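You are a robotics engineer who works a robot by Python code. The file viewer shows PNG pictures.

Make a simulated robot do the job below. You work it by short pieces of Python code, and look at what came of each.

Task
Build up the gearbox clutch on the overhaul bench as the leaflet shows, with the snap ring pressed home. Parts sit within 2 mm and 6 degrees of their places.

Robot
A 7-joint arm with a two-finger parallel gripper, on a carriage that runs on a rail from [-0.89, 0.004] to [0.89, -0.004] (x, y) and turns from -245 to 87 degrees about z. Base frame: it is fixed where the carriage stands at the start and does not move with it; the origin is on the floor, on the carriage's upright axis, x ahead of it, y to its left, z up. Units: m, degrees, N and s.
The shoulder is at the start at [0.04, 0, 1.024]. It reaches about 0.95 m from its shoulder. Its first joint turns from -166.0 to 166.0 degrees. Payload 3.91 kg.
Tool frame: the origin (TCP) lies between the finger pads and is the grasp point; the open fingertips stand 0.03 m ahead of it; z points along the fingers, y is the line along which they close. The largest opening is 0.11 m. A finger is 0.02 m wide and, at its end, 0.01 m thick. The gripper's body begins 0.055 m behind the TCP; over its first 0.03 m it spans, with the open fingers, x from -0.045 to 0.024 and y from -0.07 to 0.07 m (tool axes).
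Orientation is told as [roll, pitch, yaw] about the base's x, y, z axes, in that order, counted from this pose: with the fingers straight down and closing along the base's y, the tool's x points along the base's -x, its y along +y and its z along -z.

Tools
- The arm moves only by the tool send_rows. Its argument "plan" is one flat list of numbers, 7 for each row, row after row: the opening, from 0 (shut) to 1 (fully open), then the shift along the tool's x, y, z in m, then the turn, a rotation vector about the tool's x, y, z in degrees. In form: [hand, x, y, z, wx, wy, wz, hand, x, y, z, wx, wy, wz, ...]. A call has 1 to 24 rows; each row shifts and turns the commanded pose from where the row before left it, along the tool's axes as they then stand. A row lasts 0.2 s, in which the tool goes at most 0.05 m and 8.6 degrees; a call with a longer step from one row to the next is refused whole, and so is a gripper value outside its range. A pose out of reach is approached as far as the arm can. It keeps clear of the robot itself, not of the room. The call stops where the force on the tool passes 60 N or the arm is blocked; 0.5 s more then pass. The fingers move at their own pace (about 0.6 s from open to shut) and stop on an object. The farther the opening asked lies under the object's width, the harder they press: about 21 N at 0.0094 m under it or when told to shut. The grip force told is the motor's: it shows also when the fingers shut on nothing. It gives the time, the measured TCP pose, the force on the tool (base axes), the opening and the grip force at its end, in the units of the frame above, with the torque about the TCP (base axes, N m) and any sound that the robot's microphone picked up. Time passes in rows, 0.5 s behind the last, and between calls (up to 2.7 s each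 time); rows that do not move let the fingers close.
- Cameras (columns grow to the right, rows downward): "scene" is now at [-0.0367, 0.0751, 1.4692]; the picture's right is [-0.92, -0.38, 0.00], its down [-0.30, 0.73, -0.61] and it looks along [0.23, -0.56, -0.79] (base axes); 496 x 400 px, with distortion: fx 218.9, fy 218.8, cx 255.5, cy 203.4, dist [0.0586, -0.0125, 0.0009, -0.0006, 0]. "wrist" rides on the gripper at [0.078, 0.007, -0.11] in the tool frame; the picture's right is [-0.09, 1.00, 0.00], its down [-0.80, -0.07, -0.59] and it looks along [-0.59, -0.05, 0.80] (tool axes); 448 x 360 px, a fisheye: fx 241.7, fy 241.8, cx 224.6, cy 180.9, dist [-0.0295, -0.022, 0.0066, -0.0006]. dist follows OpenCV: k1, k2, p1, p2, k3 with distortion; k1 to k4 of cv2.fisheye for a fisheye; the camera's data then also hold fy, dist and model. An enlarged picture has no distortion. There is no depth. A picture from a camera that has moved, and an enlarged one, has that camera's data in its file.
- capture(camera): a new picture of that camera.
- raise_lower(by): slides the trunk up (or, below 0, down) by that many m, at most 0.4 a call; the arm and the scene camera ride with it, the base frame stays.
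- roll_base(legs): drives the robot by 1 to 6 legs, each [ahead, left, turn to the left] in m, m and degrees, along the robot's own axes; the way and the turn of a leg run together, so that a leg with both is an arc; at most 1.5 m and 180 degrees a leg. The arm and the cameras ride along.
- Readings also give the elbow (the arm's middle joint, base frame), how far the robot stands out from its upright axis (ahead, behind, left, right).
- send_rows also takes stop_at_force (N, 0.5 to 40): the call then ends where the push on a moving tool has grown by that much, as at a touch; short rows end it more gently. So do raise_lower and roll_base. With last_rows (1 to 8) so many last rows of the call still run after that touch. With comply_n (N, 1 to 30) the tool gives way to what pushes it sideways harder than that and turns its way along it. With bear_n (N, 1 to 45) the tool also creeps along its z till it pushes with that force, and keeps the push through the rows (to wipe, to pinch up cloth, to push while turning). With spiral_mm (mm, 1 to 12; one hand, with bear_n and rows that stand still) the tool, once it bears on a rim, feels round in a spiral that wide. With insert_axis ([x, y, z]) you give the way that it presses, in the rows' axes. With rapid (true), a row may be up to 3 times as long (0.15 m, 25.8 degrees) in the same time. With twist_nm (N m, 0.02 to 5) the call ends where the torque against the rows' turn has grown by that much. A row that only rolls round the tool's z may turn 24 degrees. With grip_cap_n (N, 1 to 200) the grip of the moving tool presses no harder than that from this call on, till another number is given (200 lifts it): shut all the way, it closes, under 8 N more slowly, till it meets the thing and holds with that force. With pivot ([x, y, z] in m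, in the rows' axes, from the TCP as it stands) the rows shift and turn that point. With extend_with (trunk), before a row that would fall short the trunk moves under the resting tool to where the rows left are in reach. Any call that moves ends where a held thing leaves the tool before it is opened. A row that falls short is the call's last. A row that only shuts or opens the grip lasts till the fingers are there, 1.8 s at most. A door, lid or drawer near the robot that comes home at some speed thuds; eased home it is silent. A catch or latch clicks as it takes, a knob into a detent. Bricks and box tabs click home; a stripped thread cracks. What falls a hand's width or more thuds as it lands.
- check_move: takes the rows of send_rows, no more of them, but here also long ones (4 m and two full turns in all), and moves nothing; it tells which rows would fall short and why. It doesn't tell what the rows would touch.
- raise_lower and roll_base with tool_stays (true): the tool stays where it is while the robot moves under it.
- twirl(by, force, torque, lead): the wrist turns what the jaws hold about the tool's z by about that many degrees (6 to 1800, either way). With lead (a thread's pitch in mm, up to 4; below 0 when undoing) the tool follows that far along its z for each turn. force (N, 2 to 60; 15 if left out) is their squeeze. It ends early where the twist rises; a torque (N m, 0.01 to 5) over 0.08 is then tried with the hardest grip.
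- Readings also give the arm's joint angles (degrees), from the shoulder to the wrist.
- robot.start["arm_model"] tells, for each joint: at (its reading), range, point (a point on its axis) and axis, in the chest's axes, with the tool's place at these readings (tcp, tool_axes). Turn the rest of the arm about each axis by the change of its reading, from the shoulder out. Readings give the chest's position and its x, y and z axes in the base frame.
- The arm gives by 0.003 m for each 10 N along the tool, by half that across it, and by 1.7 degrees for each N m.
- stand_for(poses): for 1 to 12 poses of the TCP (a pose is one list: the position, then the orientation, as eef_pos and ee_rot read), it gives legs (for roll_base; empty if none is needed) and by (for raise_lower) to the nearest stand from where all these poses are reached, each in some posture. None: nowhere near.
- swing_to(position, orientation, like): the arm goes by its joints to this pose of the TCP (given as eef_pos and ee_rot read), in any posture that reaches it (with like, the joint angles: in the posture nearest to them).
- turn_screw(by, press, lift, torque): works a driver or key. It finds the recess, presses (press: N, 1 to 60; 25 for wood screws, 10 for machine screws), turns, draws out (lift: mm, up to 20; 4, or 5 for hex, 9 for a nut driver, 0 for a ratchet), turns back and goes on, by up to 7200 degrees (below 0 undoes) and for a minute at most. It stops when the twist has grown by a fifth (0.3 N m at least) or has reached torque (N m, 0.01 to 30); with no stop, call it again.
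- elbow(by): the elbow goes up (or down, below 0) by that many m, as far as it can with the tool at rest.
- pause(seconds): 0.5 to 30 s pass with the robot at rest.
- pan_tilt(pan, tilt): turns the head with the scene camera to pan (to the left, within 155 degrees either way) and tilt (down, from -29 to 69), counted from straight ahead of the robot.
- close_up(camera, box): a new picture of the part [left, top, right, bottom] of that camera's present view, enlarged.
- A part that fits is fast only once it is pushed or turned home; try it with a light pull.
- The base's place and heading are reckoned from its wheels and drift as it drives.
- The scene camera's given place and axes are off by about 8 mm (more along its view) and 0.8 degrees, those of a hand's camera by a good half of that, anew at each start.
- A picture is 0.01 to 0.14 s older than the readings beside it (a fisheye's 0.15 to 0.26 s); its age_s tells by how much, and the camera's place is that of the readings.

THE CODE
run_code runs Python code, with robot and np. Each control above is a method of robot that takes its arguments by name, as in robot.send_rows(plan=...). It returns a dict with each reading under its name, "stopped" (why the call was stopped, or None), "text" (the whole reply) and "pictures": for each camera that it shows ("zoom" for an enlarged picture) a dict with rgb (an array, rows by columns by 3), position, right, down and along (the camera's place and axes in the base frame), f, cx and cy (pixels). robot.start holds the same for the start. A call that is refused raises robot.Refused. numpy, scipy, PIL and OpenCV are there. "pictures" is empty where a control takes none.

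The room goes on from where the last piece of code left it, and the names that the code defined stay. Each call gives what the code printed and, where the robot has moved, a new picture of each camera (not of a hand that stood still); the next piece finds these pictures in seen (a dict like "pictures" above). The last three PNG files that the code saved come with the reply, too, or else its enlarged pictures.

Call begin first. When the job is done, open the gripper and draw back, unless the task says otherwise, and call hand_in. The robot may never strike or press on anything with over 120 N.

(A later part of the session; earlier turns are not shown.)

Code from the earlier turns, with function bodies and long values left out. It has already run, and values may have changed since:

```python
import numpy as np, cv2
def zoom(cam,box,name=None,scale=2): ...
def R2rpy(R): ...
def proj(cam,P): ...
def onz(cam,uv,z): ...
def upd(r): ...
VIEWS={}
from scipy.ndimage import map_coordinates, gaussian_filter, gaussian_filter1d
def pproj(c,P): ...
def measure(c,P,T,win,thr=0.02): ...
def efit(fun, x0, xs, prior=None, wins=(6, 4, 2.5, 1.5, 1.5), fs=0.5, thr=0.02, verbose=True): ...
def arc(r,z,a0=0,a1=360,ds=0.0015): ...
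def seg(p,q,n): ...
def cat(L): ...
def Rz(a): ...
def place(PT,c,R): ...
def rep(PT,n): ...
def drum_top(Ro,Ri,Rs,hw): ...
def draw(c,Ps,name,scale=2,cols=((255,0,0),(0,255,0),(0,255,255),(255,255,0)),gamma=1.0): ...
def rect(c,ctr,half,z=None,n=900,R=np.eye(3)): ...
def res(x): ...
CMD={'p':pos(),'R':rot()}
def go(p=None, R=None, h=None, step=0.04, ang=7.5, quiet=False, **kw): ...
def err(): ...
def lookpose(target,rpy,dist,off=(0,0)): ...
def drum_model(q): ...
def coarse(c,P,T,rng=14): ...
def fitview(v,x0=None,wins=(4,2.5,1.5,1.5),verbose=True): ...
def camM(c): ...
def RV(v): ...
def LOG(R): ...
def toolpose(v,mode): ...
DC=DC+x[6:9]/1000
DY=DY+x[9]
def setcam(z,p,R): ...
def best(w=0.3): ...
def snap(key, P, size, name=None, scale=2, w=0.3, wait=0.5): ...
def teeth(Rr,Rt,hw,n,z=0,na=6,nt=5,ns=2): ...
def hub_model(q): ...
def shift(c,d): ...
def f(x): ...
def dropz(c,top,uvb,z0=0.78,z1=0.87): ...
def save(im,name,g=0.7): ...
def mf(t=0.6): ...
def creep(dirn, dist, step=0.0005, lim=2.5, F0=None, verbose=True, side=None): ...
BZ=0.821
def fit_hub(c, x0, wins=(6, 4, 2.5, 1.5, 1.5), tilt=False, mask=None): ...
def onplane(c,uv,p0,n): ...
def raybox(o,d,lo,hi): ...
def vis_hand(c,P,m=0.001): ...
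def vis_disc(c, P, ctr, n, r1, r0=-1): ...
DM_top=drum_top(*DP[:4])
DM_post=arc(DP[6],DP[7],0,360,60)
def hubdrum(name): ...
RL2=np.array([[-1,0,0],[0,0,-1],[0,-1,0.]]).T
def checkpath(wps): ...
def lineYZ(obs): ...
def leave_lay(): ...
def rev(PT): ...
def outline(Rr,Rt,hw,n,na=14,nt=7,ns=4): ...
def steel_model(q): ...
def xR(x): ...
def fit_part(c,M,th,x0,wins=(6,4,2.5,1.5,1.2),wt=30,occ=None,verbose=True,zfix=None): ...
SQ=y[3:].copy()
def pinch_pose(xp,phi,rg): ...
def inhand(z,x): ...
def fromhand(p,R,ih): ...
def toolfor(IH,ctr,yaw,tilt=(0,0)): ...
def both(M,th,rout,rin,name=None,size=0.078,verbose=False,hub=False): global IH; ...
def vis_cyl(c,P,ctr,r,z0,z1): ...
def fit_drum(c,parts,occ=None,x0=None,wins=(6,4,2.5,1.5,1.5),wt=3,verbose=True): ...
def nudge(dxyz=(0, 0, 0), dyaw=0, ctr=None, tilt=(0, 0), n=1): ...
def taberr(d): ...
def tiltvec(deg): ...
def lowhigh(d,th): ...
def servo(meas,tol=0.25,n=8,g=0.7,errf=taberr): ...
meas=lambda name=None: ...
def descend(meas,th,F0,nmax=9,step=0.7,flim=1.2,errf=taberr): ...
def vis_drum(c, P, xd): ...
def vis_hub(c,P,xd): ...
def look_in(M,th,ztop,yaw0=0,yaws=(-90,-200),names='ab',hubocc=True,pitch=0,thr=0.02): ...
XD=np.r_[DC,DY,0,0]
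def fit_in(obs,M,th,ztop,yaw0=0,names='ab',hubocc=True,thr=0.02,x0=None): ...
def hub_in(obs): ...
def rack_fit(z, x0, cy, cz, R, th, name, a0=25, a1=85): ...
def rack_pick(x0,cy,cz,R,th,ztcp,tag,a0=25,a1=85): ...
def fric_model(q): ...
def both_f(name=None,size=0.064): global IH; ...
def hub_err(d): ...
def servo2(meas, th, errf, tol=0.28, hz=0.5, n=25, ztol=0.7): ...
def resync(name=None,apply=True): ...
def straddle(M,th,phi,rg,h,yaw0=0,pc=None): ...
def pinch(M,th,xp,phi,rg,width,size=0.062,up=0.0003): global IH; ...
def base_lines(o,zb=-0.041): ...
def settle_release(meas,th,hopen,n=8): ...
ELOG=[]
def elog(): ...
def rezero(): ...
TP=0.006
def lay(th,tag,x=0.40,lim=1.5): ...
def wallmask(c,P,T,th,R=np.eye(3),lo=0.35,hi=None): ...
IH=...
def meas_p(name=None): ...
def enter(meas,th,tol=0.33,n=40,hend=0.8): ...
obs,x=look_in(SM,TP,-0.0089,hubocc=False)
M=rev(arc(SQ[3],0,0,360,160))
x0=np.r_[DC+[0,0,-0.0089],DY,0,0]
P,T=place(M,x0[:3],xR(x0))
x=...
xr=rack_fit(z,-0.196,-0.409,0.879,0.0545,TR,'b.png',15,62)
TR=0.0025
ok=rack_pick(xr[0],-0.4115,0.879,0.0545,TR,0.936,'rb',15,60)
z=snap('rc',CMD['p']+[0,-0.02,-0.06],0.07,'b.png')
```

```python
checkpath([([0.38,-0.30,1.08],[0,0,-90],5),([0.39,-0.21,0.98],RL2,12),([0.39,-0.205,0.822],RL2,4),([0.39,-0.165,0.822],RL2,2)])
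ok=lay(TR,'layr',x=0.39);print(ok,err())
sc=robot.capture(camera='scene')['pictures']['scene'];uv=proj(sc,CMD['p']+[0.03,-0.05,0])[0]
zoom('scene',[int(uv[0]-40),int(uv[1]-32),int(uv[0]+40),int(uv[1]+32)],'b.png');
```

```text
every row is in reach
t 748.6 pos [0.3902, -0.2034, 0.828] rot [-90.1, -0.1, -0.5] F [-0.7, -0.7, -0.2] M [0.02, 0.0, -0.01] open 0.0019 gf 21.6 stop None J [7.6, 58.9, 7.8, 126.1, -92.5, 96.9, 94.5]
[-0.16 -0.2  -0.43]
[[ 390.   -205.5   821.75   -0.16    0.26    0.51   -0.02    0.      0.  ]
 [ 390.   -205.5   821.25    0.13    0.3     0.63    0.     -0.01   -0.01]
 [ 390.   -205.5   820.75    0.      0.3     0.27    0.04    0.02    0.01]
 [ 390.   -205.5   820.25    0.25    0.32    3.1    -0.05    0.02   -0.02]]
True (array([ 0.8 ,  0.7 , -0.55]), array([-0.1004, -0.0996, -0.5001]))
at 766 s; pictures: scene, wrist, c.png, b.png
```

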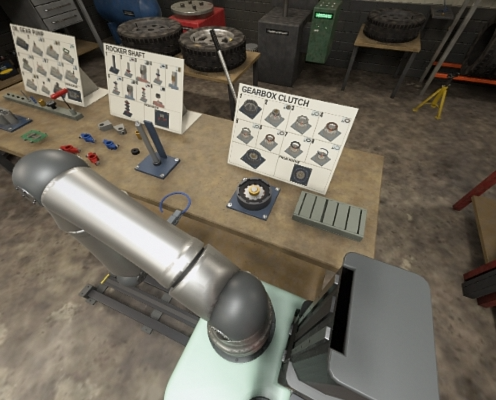

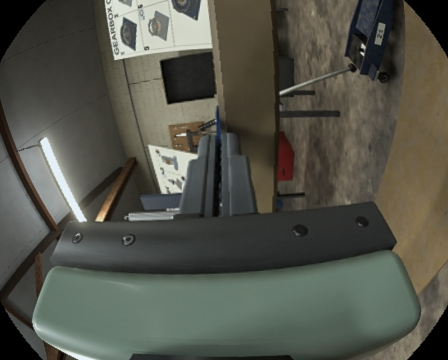

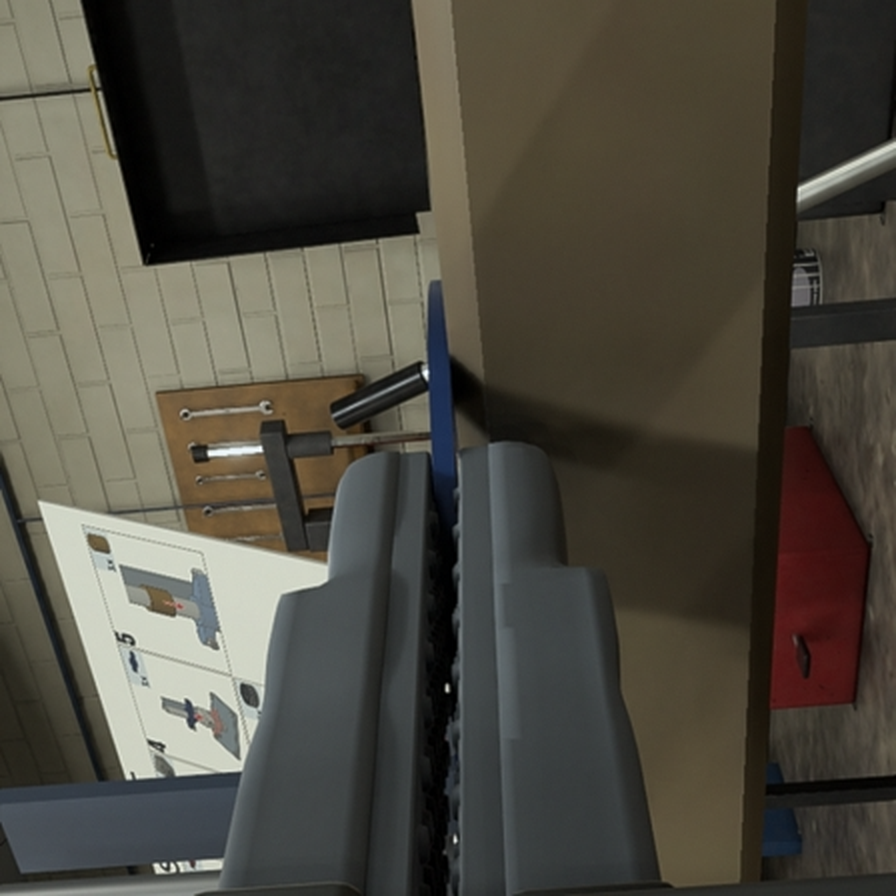

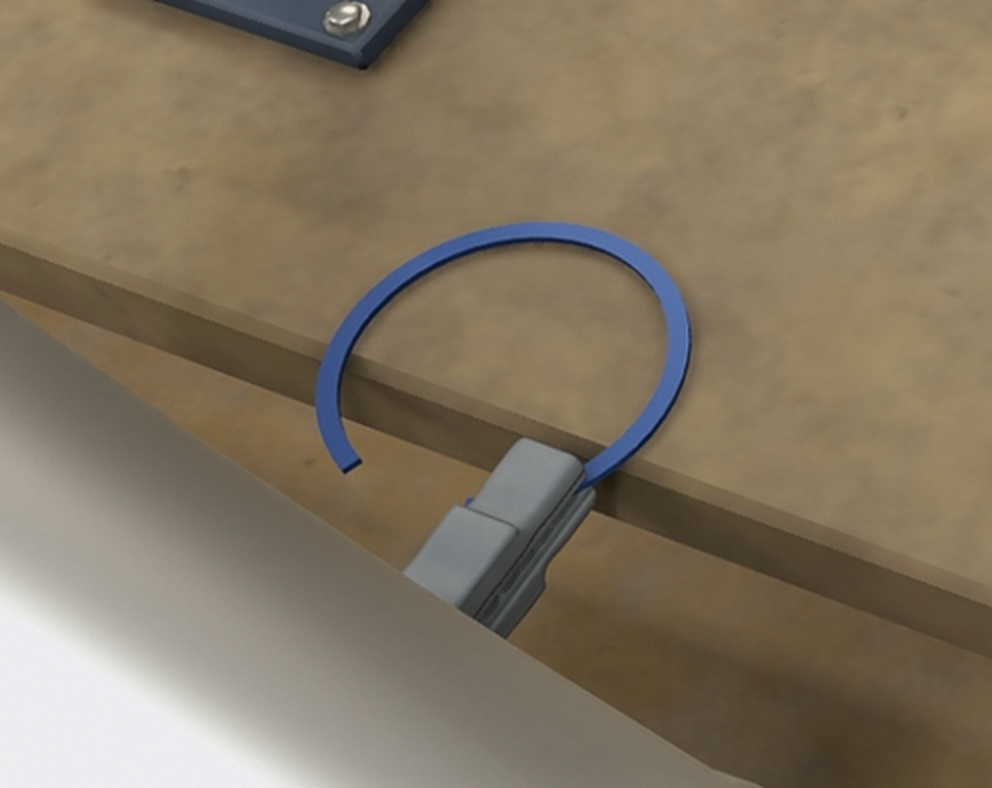

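```python
go(CMD['p']+[0,0,0.0005],quiet=True)
go(h=0.16,quiet=True)
go(CMD['p']+[0,0.04,0],step=0.006,quiet=True)
go(CMD['p']+[0.01,0.0,0.13],step=0.025,quiet=True)
go([0.42,-0.27,0.98],[0,0,-90],step=0.03,h=1.0);elog()
RC=np.array([0.426,-0.260,BZ+TR])
z=snap('r0',RC,0.07,'a.png')
```

```text
t 774.6 pos [0.4201, -0.27, 0.9827] rot [0.0, 0.3, -90.3] F [0.7, -0.3, 0.5] M [0.01, -0.01, -0.03] open 0.1096 gf 0.1 stop None J [52.8, 19.4, 20.8, 108.6, -8.0, 53.5, 61.9]
at 776 s; pictures: scene, wrist, a.png
```

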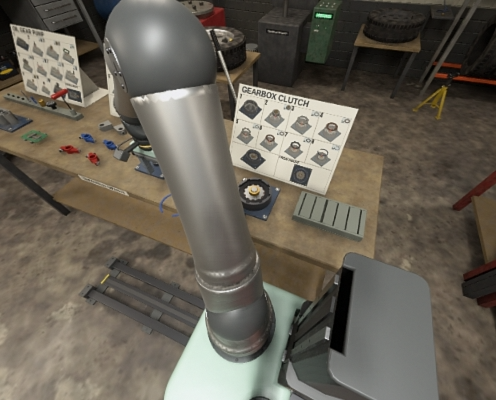

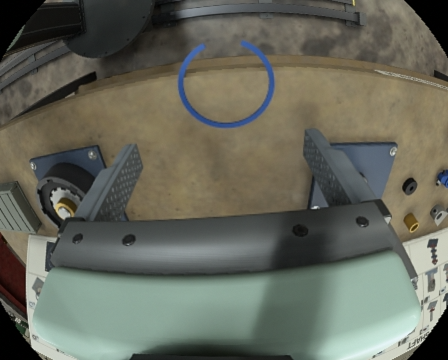

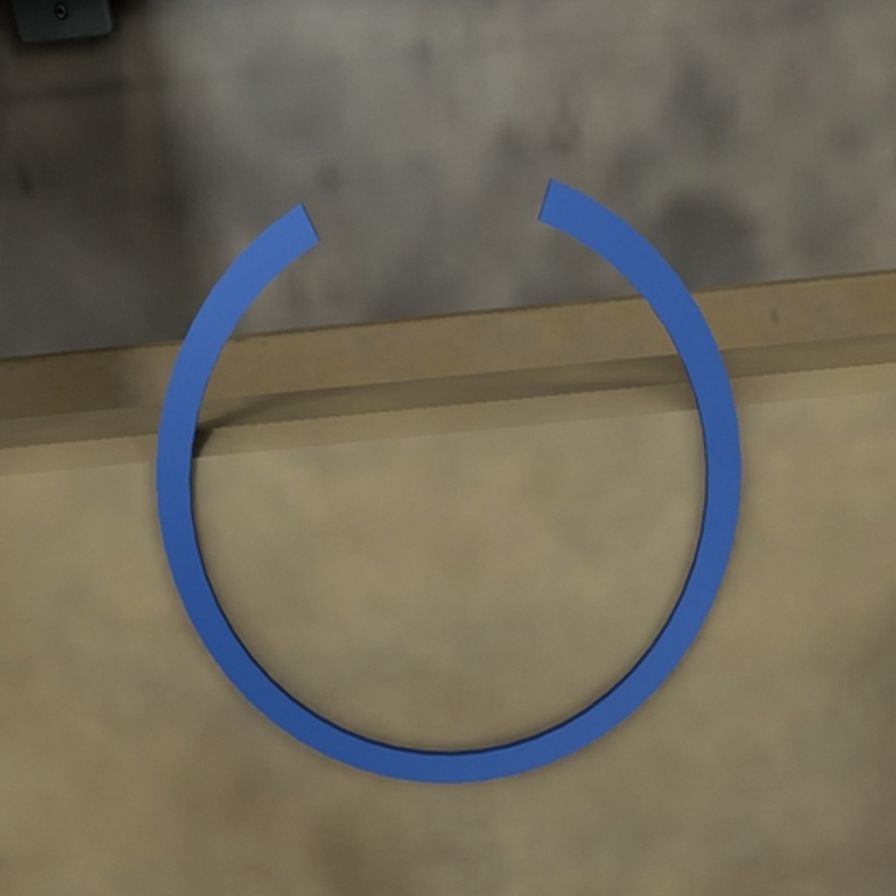

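```python
def ring_model(q):
    Ro,Ri,g=q;e=lambda a:np.array([np.cos(np.radians(a)),np.sin(np.radians(a)),0])
    return cat([arc(Ro,0,g+1,359-g,140),rev(arc(Ri,0,g+1,359-g,130)),seg(e(g)*Ri,e(g)*Ro,6),seg(e(-g)*Ro,e(-g)*Ri,6)])
RQ=np.array([0.0545,0.0485,22.5])
x0=np.r_[RC,90,0,0];P,T=place(ring_model(RQ),x0[:3],xR(x0));dx,dy=coarse(z,P,T,rng=20)
x0[:3]=onz(z,pproj(z,x0[None,:3])[0]+[dx,dy],BZ+TR)[0]
x,P=fit_part(z,ring_model(RQ),TR,x0,wins=(6,4,3,2,1.5),zfix=BZ+TR);print(x)
P,T=place(ring_model(RQ),x[:3],xR(x));mask=wallmask(z,P,T,TR);mask[-12:]=True
y=efit(lambda y:[(z,*place(ring_model(y[3:]),[y[0],y[1],BZ+TR],Rz(y[2])),mask)],np.r_[x[:2],x[3],RQ],[1e-3,1e-3,1]+[1e-3,1e-3,1],wins=(3,2,1.2));print(y[:3],y[3:]*[1000,1000,1])
RQ=y[3:].copy();RM=ring_model(RQ);xp=np.r_[y[0],y[1],BZ+TR,y[2],0,0];draw(z,[place(RM,xp[:3],xR(xp))[0][mask]],'a.png')
RGR=(RQ[0]+RQ[1]-0.001)/2
_pp=pinch_pose
def pinch_pose(xp,phi,rg):
    p,rpy=_pp(xp,phi,rg)
    if phi==180: rpy[2]-=180
    return p,rpy
p,rpy=pinch_pose(xp,180,RGR);print(p,rpy)
go(p+[0,0,0.93],rpy,h=0.17,step=0.025,quiet=True)
go(p+[0,0,0.860],rpy,step=0.008)
z=snap('p1',xp[:3],0.064)
xp,P=fit_part(z,RM,TR,xp);print(xp);draw(z,[P],'b.png')
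p,rpy=pinch_pose(xp,180,RGR);print((p-z['tp'])*1000,rpy,R2rpy(z['tR']))
```

```text
edges 151 of 282 med|e| 0.123 inl 0.99
[  0.4268  -0.2587   0.8235 115.1339  -0.      -0.0005]
edges 145 of 282 med|e| 0.108 inl 1.0
[  0.4268  -0.2586 115.473 ] [54.3061 48.1798 22.1064]
[ 0.4486 -0.3044  0.    ] [0, 0, np.float64(25.47301252309012)]
t 781.6 pos [0.4497, -0.3039, 0.8601] rot [0.4, -0.3, 25.2] F [-0.7, 0.5, -0.2] M [0.01, 0.0, 0.03] open 0.0192 gf 0.0 stop None J [65.5, 40.8, 38.2, 105.0, -33.5, 46.1, -35.2]
edges 122 of 282 med|e| 0.161 inl 1.0
[  0.4268  -0.26     0.8234 110.8584  -0.0051   0.0081]
[  -4.0892   -3.1626 -860.03  ] [0, 0, np.float64(20.85838662461083)] [ 0.1998 -0.1502 25.3368]
at 782 s; pictures: scene, wrist, a.png, b.png
```

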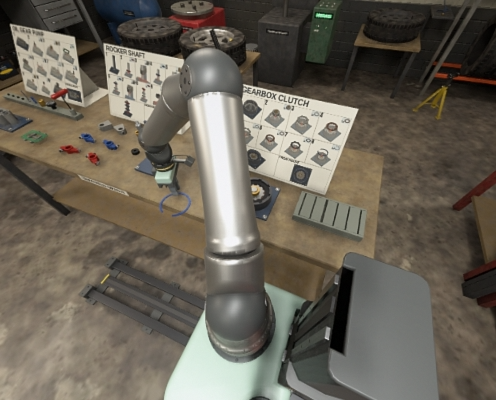

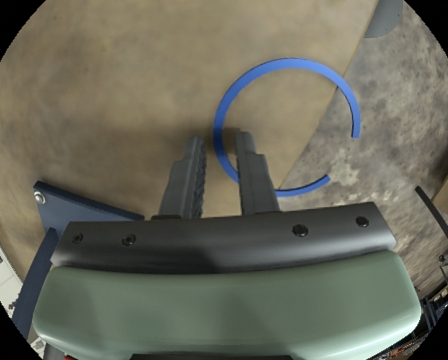

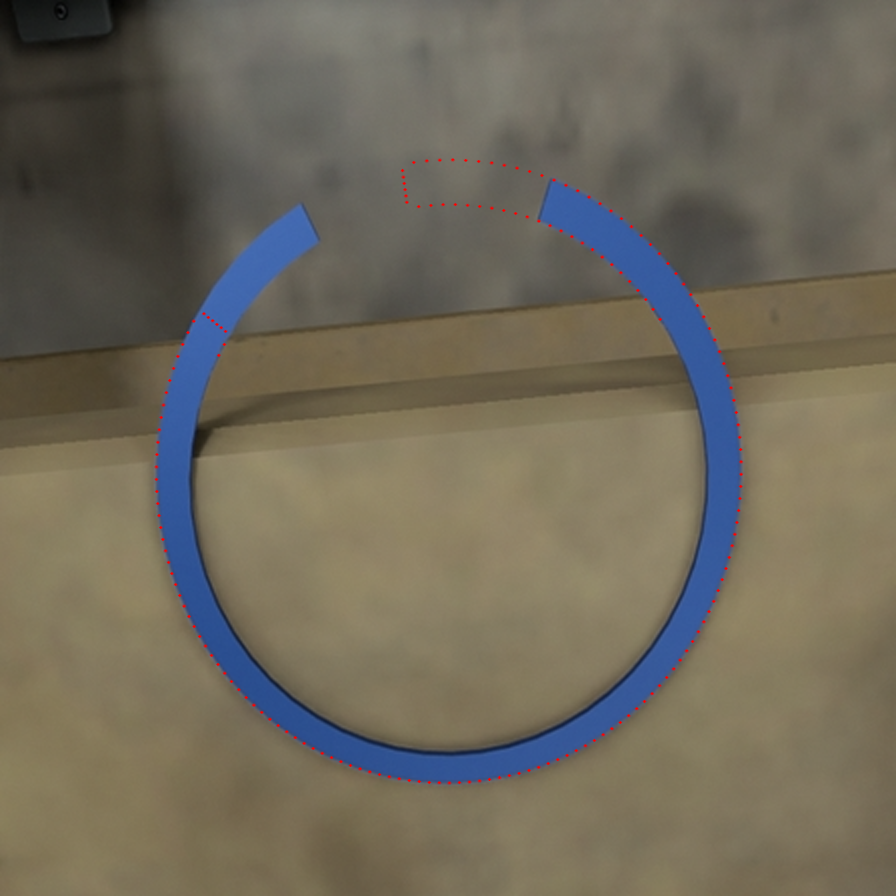

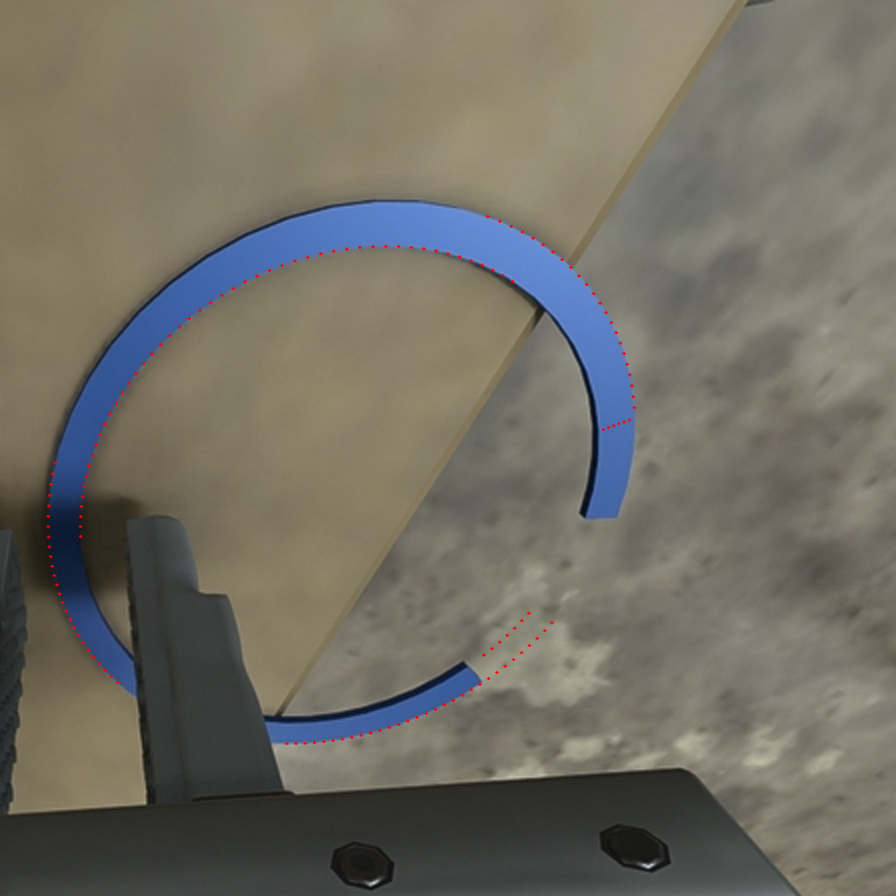

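```python
def gap_angle(z,x,verbose=True):
    a=np.arange(-50,50,0.1);r=(RQ[0]+RQ[1])/2
    P=np.stack([r*np.cos(np.radians(a)),r*np.sin(np.radians(a)),0*a-0.0005],1)@xR(x).T+x[:3];uv=pproj(z,P)
    im=z['rgb'].astype(float);b=map_coordinates(np.log(im[...,2]+10)-np.log(im[...,0]+10),[uv[:,1],uv[:,0]],order=1)
    g=b<(np.percentile(b,90)+np.percentile(b,10))/2
    from scipy.ndimage import label
    l,n=label(g);k=np.argmax(np.bincount(l)[1:])+1;aa=a[l==k]
    if verbose: print('   gap from',round(aa[0],1),'to',round(aa[-1],1))
    return x[3]+(aa[0]+aa[-1])/2
_fit_part=fit_part
def fit_part(c,M,th,x0,wins=(6,4,2.5,1.5,1.2),wt=30,occ=None,verbose=True,zfix=None):
    if M is not RM: return _fit_part(c,M,th,x0,wins,wt,occ,verbose,zfix)
    x0=np.array(x0,float);x=x0.copy();M=(RM[0][:-12],RM[1][:-12])
    for ws in (wins[:2],wins[2:]):
        R=xR(x);P,T=place(M,x[:3],R);mask=vis_hand(c,P)&wallmask(c,P,T,th,R)
        if occ: mask&=occ(P)
        x=efit(lambda x:[(c,*place(M,x[:3],xR(x)),mask)],x,[1e-3]*3+[1]*3,prior=lambda x:np.r_[(x[4:6]-x0[4:6])*wt,(x[3]-x0[3])*10,0 if zfix is None else (x[2]-zfix)*1e5],wins=ws,verbose=verbose and len(ws)>2)
    return x,place(M,x[:3],xR(x))[0][mask]
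xp[3]=90;xp[3]=gap_angle(VIEWS['p1'],xp);print(xp[3],gap_angle(VIEWS['r0'],np.r_[y[0],y[1],BZ+TR,90,0,0]))
p,rpy=pinch_pose(xp,180,RGR)
go(p+[0,0,0.862],rpy,step=0.008)
z=snap('p1',xp[:3],0.064)
xp,P=fit_part(z,RM,TR,xp);xp[3]=gap_angle(z,xp);print(xp);draw(z,[P],'b.png')
p,rpy=pinch_pose(xp,180,RGR);print((p-z['tp'])*1000,rpy,R2rpy(z['tR']))
```

```text
gap from -22.7 to 21.9
   gap from -22.8 to 21.8
89.6000000000007 89.50000000000071
t 783.2 pos [0.4256, -0.3095, 0.863] rot [0.2, -0.3, -0.9] F [0.1, 0.3, 0.0] M [0.01, 0.0, 0.01] open 0.0192 gf 0.1 stop None J [64.5, 37.2, 33.0, 108.0, -28.3, 42.9, -14.9]
edges 140 of 270 med|e| 0.103 inl 1.0
   gap from -21.8 to 22.1
[ 0.4257 -0.2595  0.8231 89.75   -0.0081  0.0136]
[  -0.7866    0.0606 -862.3   ] [0, 0, np.float64(-0.25000003798061243)] [ 0.0997 -0.2001 -0.5498]
at 784 s; pictures: scene, wrist, b.png
```

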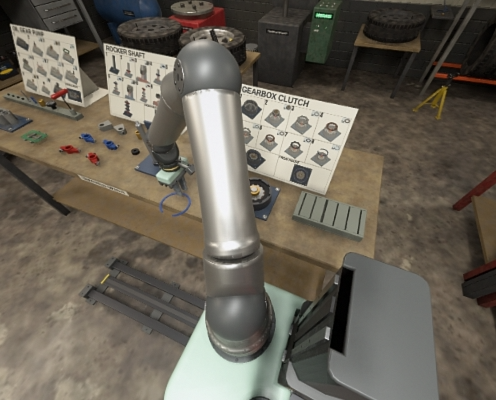

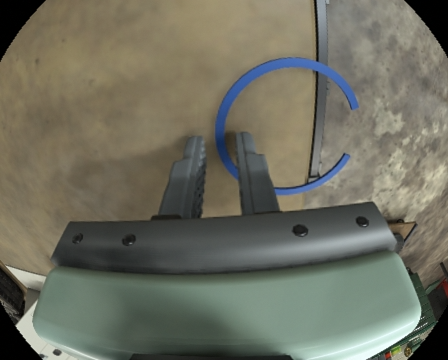

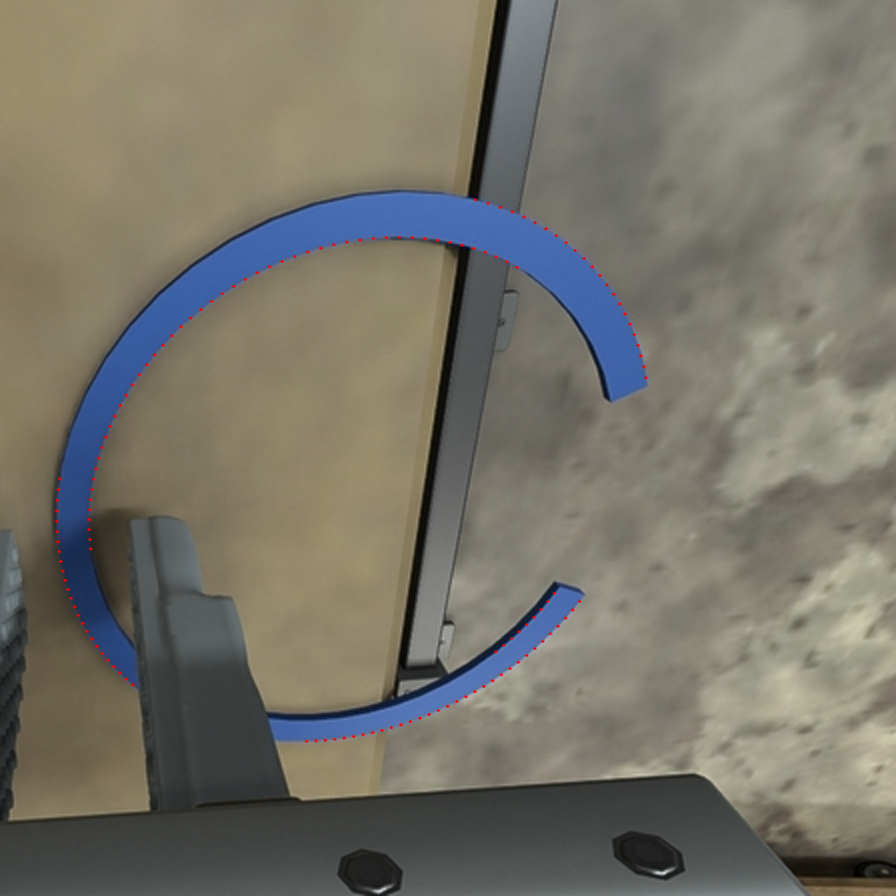

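```python
x2=pinch(RM,TR,xp,180,RGR,0.0071,size=0.066)
if x2 is not None:
    upd(robot.pause(seconds=6))
    z=snap('p3',xp[:3],0.066);x3,P=fit_part(z,RM,TR,x2,wt=0.2);x3[3]=gap_angle(z,x3);print(x3,inhand(z,x3)[0]*1000,LOG(inhand(z,x3)[1]@IH[1].T));IH=inhand(z,x3)
```

```text
[[ 425.82 -310.69  849.6     0.27   -0.21    0.13   -0.03    0.02   -0.02]
 [ 425.82 -310.69  849.2    -0.16   -0.51    2.65   -0.07    0.04   -0.03]]
contact 0.8496818181818184
t 796.1 pos [0.4241, -0.3083, 0.8496] rot [0.2, -0.3, -0.7] F [0.1, -0.2, 0.2] M [-0.02, -0.01, 0.0] open 0.0062 gf 20.7 stop None J [63.7, 38.3, 32.0, 108.4, -29.1, 41.5, -14.4]
[ 0.48 -0.33 -0.02]
edges 91 of 270 med|e| 0.079 inl 1.0
on bench, in hand [ 0.8938 50.554  26.8737] [89.75   -0.1233  0.1778]
t 798.5 pos [0.4247, -0.309, 0.8575] rot [0.2, -0.3, -0.6] F [0.6, 0.6, -0.9] M [-0.01, 0.02, 0.01] open 0.0062 gf 21.2 stop None J [64.1, 37.6, 32.4, 108.1, -28.5, 42.3, -14.9]
[ 0.09 -0.42 -0.14]
edges 102 of 270 med|e| 0.062 inl 1.0
[ 0.425  -0.2595  0.8303 89.75   -0.0618  0.2403]
[ 0.9116 50.5868 26.9373]
edges 103 of 270 med|e| 0.077 inl 1.0
   gap from -21.0 to 23.0
[ 0.425  -0.2595  0.8302 90.75   -0.1769  0.2253] [ 0.931  50.5898 27.0065] [ 0.1083 -0.0119 -1.0005]
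at 806 s; pictures: scene, wrist, b.png
```

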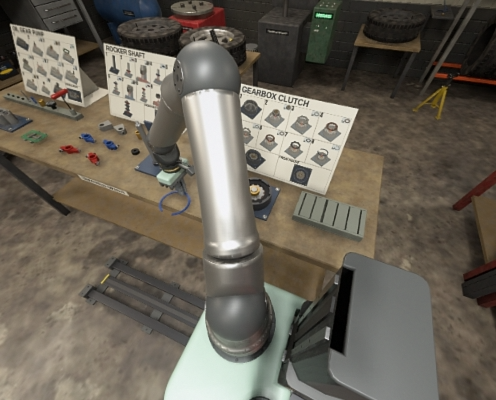

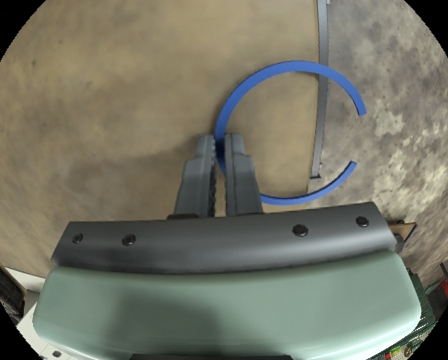

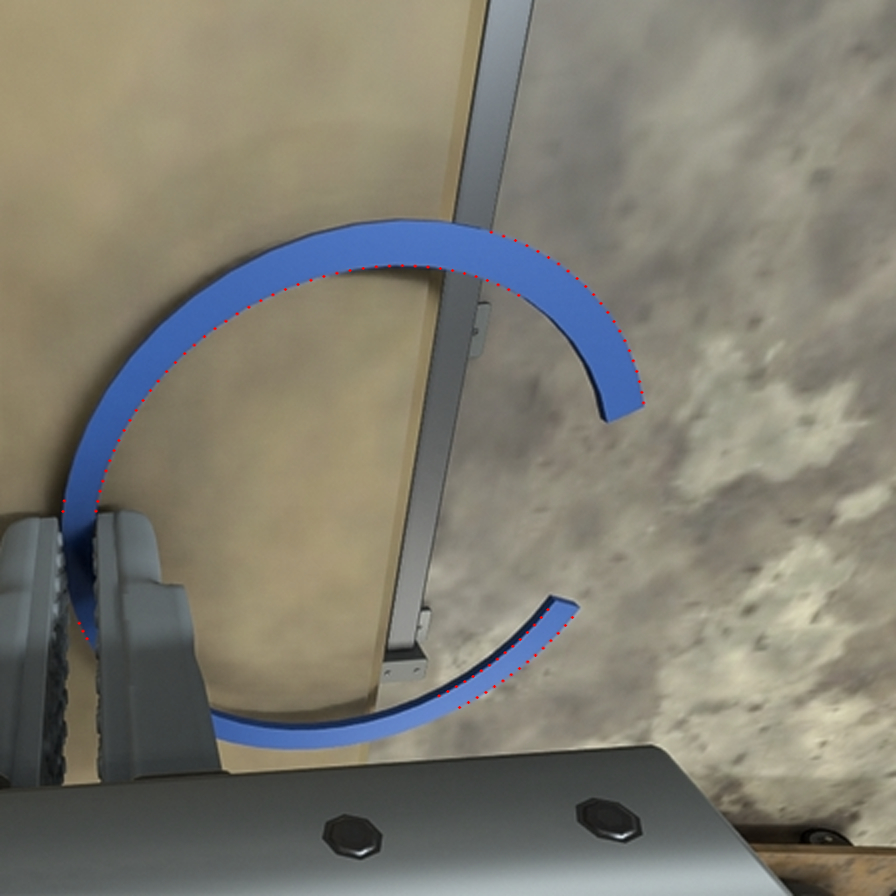

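```python
def meas_r(name=None):
    global IH
    z=snap('both',DC+[0,0,0.003],0.066)
    xp,Pp=fit_part(z,RM,TR,fromhand(z['tp'],z['tR'],IH),wt=0.3,wins=(4,3,2,1.2,1.2),verbose=False)
    n=xR(xp)[:,2];occ=lambda P:vis_disc(z,P,xp[:3],n,0.0557,0.047)&vis_disc(z,P,xp[:3]-n*TR,n,0.0557,0.047)
    xd,Pd=fit_drum(z,[DM_top,DM_post],occ,wins=(5,3,2,1.2,1.2),wt=5,verbose=False)
    IH=inhand(z,xp)
    if name: draw(z,[Pp,Pd],name,gamma=0.7);print('gap yaw',gap_angle(z,xp)-xd[3])
    d=np.r_[(xp[:3]-xd[:3])*1000,0,xp[4:6]-xd[4:6]]
    print('rel',d.round(2),'inhand',(IH[0]*1000).round(2),round(xp[3]-xd[3],2))
    return d,xp,xd,z
go([CMD['p'][0],CMD['p'][1],0.935],step=0.012,quiet=True)
p,R=toolfor(IH,[0.30,-0.36,0.915],45);go(p,R,step=0.02,quiet=True)
p,R=toolfor(IH,DC+[0,0,0.04],DY);print(p,R2rpy(R));go(p,R,step=0.02)
p,R=toolfor(IH,DC+[0,0,0.006+TR],DY);go(p,R,step=0.005)
nudge(tilt=tiltvec(1.8),n=2)
d,xp_,xd,z=meas_r('a.png');print(lowhigh(d,TR))
```

```text
[ 0.118  -0.3901  0.9349] [  0.2781  -0.3743 -91.3936]
t 812.4 pos [0.1164, -0.3886, 0.934] rot [0.3, -0.1, -91.7] F [-0.2, 1.0, -0.2] M [0.02, 0.02, 0.02] open 0.0062 gf 20.9 stop None J [90.4, 14.3, 12.8, 124.6, -4.2, 41.5, 16.8]
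t 814.3 pos [0.1183, -0.3881, 0.9031] rot [0.3, 0.0, -91.5] F [-0.6, 0.8, 0.2] M [0.01, 0.0, -0.01] open 0.0062 gf 20.5 stop None J [91.8, 18.0, 14.5, 125.8, -6.9, 36.9, 19.2]
   gap from -21.7 to 21.2
gap yaw -0.47516235075139507
rel [-0.23  2.05  8.33  0.    0.36  2.11] inhand [ 0.97 50.59 26.78] -0.23
(np.float64(3.7957564668585304), np.float64(7.863309253821012))
at 816 s; pictures: scene, wrist, a.png
```

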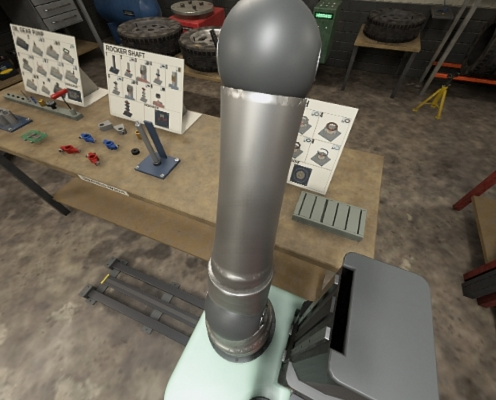

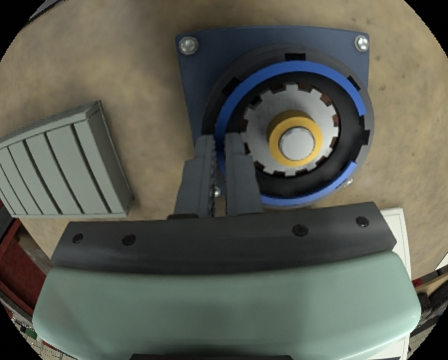

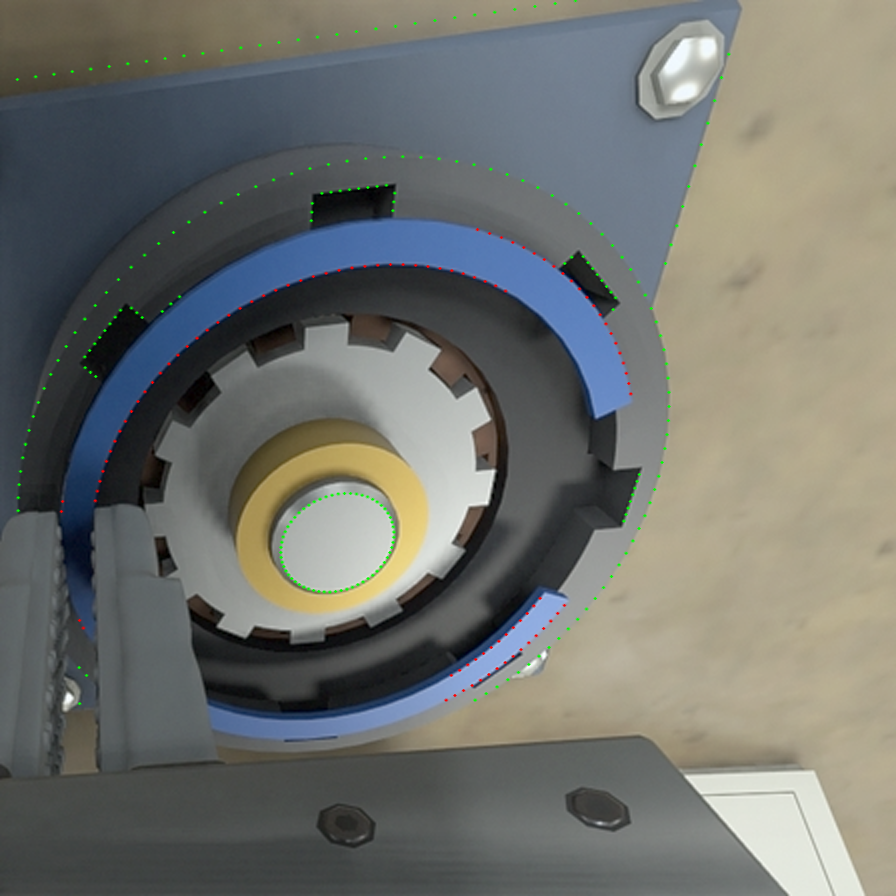

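```python
st,d=enter(meas_r,TR,hend=0.8,tol=0.38,n=45);print(st);meas_r('a.png');
```

```text
rel [-0.27  2.08  8.35  0.    0.36  2.14] inhand [ 0.97 50.57 26.78] -0.23
    lo 3.79 hi 7.91 err 2.08 tilt 2.17 [ 0.1 -0.5  0.2]
rel [0.13 1.09 7.18 0.   0.34 2.12] inhand [ 0.94 50.59 26.83] -0.23
    lo 2.64 hi 6.71 err 1.10 tilt 2.15 [-0.2  0.2  0. ]
rel [0.46 0.17 6.1  0.   0.32 2.14] inhand [ 0.97 50.57 26.82] -0.22
    lo 1.54 hi 5.65 err 0.46 tilt 2.16 [ 0.5 -0.2 -0.2]
rel [0.47 0.2  6.07 0.   0.31 2.13] inhand [ 0.95 50.59 26.82] -0.23
    lo 1.53 hi 5.61 err 0.47 tilt 2.15 [-0.2 -0.1  0.4]
rel [-0.35 -0.17  5.34  0.    0.21  2.23] inhand [ 0.97 50.59 26.79] -0.22
    lo 0.71 hi 4.97 err 0.37 tilt 2.24 [ 0.2 -0.1 -0.1]
rel [-0.38 -0.13  4.26  0.    0.13  2.37] inhand [ 0.97 50.59 26.79] -0.23
    lo -0.49 hi 4.02 err 0.38 tilt 2.38 [-0.  -0.2  0. ]
rel [-0.39 -0.1   3.22  0.    0.21  2.14] inhand [ 0.97 50.62 26.74] -0.22
    lo -1.32 hi 2.76 err 0.39 tilt 2.15 [ 0.2  0.6 -0.3]
rel [-0.42 -0.1   3.27  0.    0.22  2.16] inhand [ 0.99 50.59 26.68] -0.21
    lo -1.29 hi 2.83 err 0.42 tilt 2.17 [-0.2  0.1 -0.3]
rel [0.22 0.3  1.99 0.   0.16 2.2 ] inhand [ 0.91 50.58 26.89] -0.21
    lo -2.60 hi 1.58 err 0.37 tilt 2.20 [-1.2  0.1 -0.1]
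rel [0.23 0.29 1.82 0.   0.19 2.09] inhand [ 0.92 50.6  26.94] -0.19
    lo -2.67 hi 1.31 err 0.37 tilt 2.10 [-0.3  0.5  3.4]
snag
   gap from -21.3 to 20.9
gap yaw -0.3939211297416372
rel [0.22 0.3  1.85 0.   0.19 2.13] inhand [ 0.93 50.6  26.93] -0.19
at 827 s; pictures: scene, wrist, a.png
```

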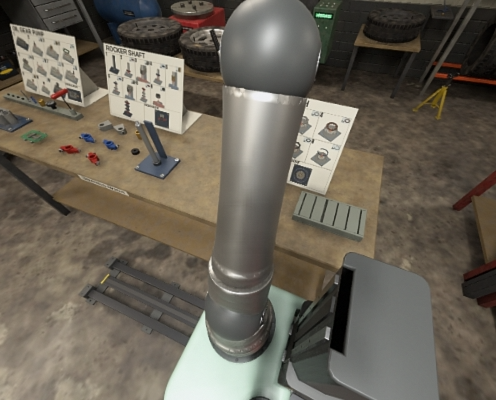

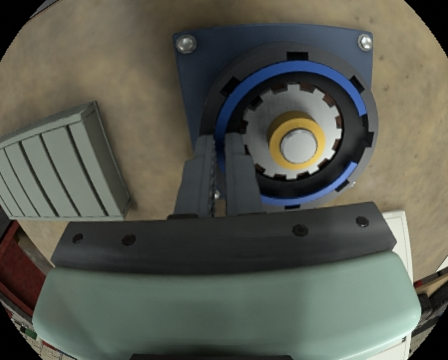

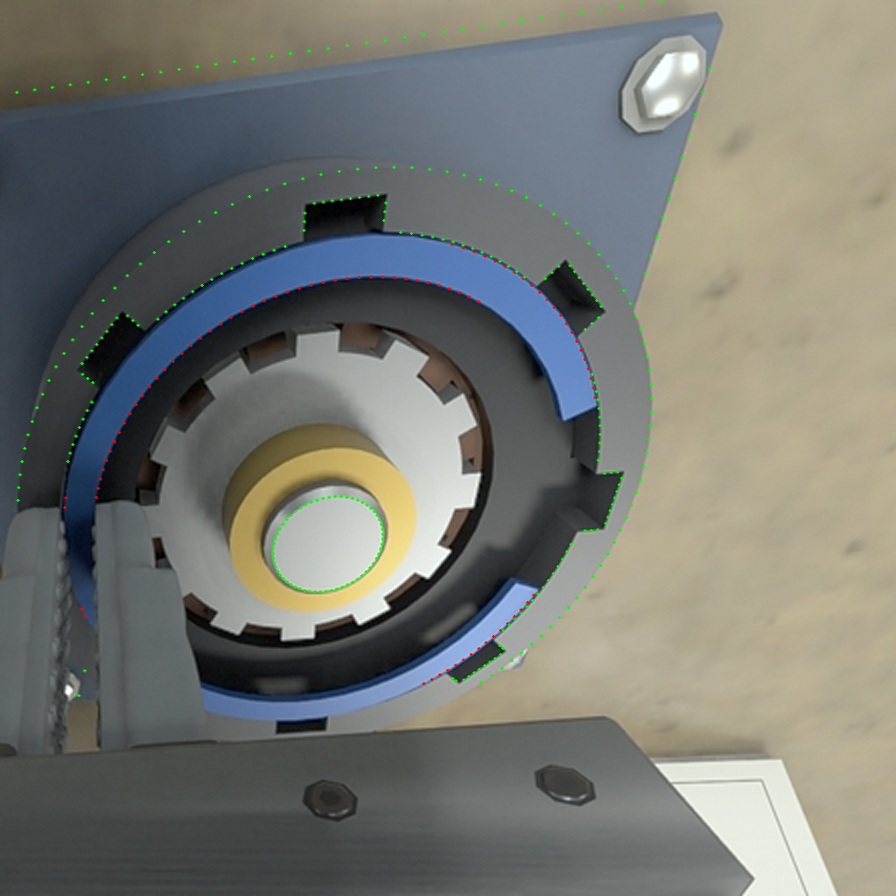

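```python
Ms=[];Fs=[]
for i in range(8):
    r=upd(robot.pause(seconds=0.5));Ms.append(r['moment']);Fs.append(r['mean force'])
print(np.mean(Ms,0),np.mean(Fs,0))
d,xp_,xd,z=meas_r()
tips=np.array([[sx*0.01,-y_,0.0294] for sx in (-1,1) for y_ in (0.0031,0.010)])@z['tR'].T+z['tp']
print(((tips-xd[:3])@xR(xd))*1000)
z2=snap('rz',xd[:3]+[-0.045,0.02,0],0.03,'a.png')
```

```text
[0.025  0.0475 0.02  ] [-0.3013  0.05    2.4625]
rel [0.24 0.3  1.79 0.   0.15 2.14] inhand [ 0.93 50.61 26.98] -0.19
[[-53.7563  -9.3895   0.8094]
 [-60.652   -9.2288   0.9896]
 [-53.2922  10.605    0.7378]
 [-60.188   10.7657   0.918 ]]
at 832 s; pictures: scene, wrist, a.png
```

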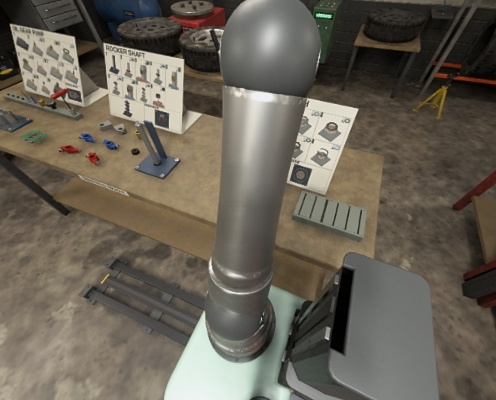

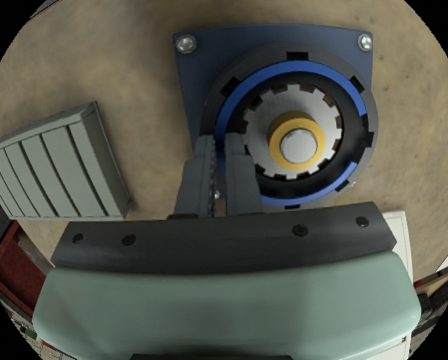

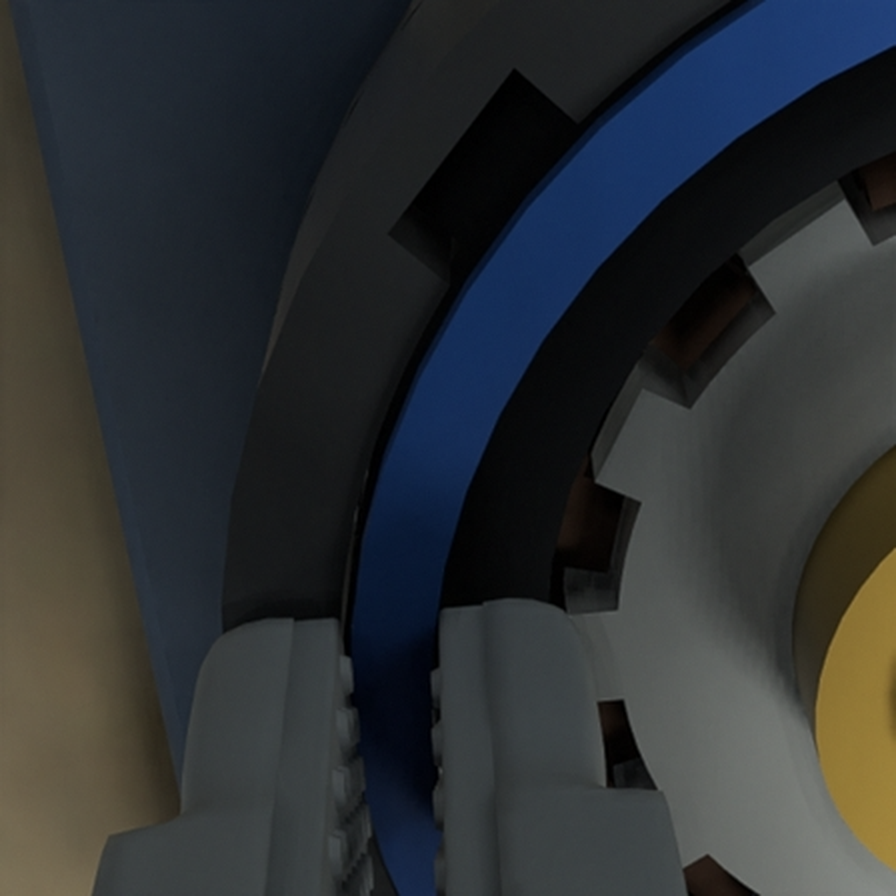

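```python
nudge([0,0,0.5]);d,xp_,xd,z=meas_r()
if np.hypot(d[0],d[1])<0.6 and d[0]>-0.3:
    r=go(h=0.12);print(r['text'])
    go(CMD['p']+[0,0,0.035],step=0.01,quiet=True)
    RM2=(RM[0][:-12],RM[1][:-12])
    _fi=fit_in
    def fit_in(obs,M,th,ztop,yaw0=0,names='ab',hubocc=True,thr=0.02,x0=None):
        x=np.r_[DC+[0,0,ztop],DY+yaw0,0,0] if x0 is None else x0
        wy=10 if M is RM2 else 0.02
        for ws in ((5,3),(2,1.5,1.5)):
            P,T=place(M,x[:3],xR(x))
            masks=[vis_hand(c,P)&vis_drum(c,P,XD)&(vis_hub(c,P,XD) if hubocc else True)&wallmask(c,P,T,th) for c in obs]
            x=efit(lambda x:[(c,*place(M,x[:3],xR(x)),m) for c,m in zip(obs,masks)],x,[1e-3]*3+[1]*3,prior=lambda x:np.r_[x[4:6]*0.05,(x[3]-DY-yaw0)*wy],wins=ws,thr=thr,verbose=len(ws)==3)
        for c,m,nm in zip(obs,masks,names): draw(c,[place(M,x[:3],xR(x))[0][m]],nm+'.png',gamma=0.6)
        print('in drum: offset mm',((x[:3]-DC)*1000).round(2),'yaw',round(x[3]-DY,2),'tilt',x[4:].round(2))
        return x
    obs,x=look_in(RM2,TR,-0.006,hubocc=False,yaws=(-90,-200,-20),names='abc')
    print([gap_angle(c,x)-DY for c in obs])
```

```text
rel [0.22 0.32 1.84 0.   0.11 2.15] inhand [ 0.92 50.65 26.95] -0.21
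t 833.1 pos [0.1192, -0.3897, 0.8974] rot [-1.3, -0.2, -91.6] F [0.5, -0.7, -0.2] M [0.0, -0.03, 0.01] open 0.0131 gf 0.1 stop None J [89.6, 18.8, 13.2, 125.5, -9.3, 36.7, 22.0]
time_s: 833.1
eef_pos: [0.1192, -0.3897, 0.8974]
ee_rot: [-1.3, -0.2, -91.6]
force: [0.5, -0.7, -0.2]
mean force: [0.38, 0.2, 0.45]
moment: [0.0, -0.03, 0.01]
opening: 0.0131
gripper_force: 0.1
joint angles: [89.6, 18.8, 13.2, 125.5, -9.3, 36.7, 22.0]
elbow: [0.052, -0.155, 1.37]
joints allow a turn about the tool's z of: [220.0, -230.0]
trunk travel left (down, up): [-0.468, 0.122]
robot x, y, heading: [-0.0023, -0.0009, -0.1]
stands out: [1.1, 1.1, 0.22, 0.447]
chest position: [0.0003, 0.0006, 1.0233]
chest axes: [[1.0, 0.0, 0.0], [0.0, 1.0, 0.0], [0.0, 0.0, 1.0]]
head pan, tilt: [-67.6, 52.5]
edges 394 of 810 med|e| 0.247 inl 0.85
in drum: offset mm [-0.1  -0.3  -5.83] yaw 0.0 tilt [ 0.4  -0.71]
   gap from -20.9 to 22.1
   gap from -21.9 to 21.1
   gap from -50.0 to -10.8
[np.float64(0.6000045135604077), np.float64(-0.3999954864395993), np.float64(-30.39999548644003)]
at 844 s; pictures: scene, wrist, a.png, b.png, c.png
```

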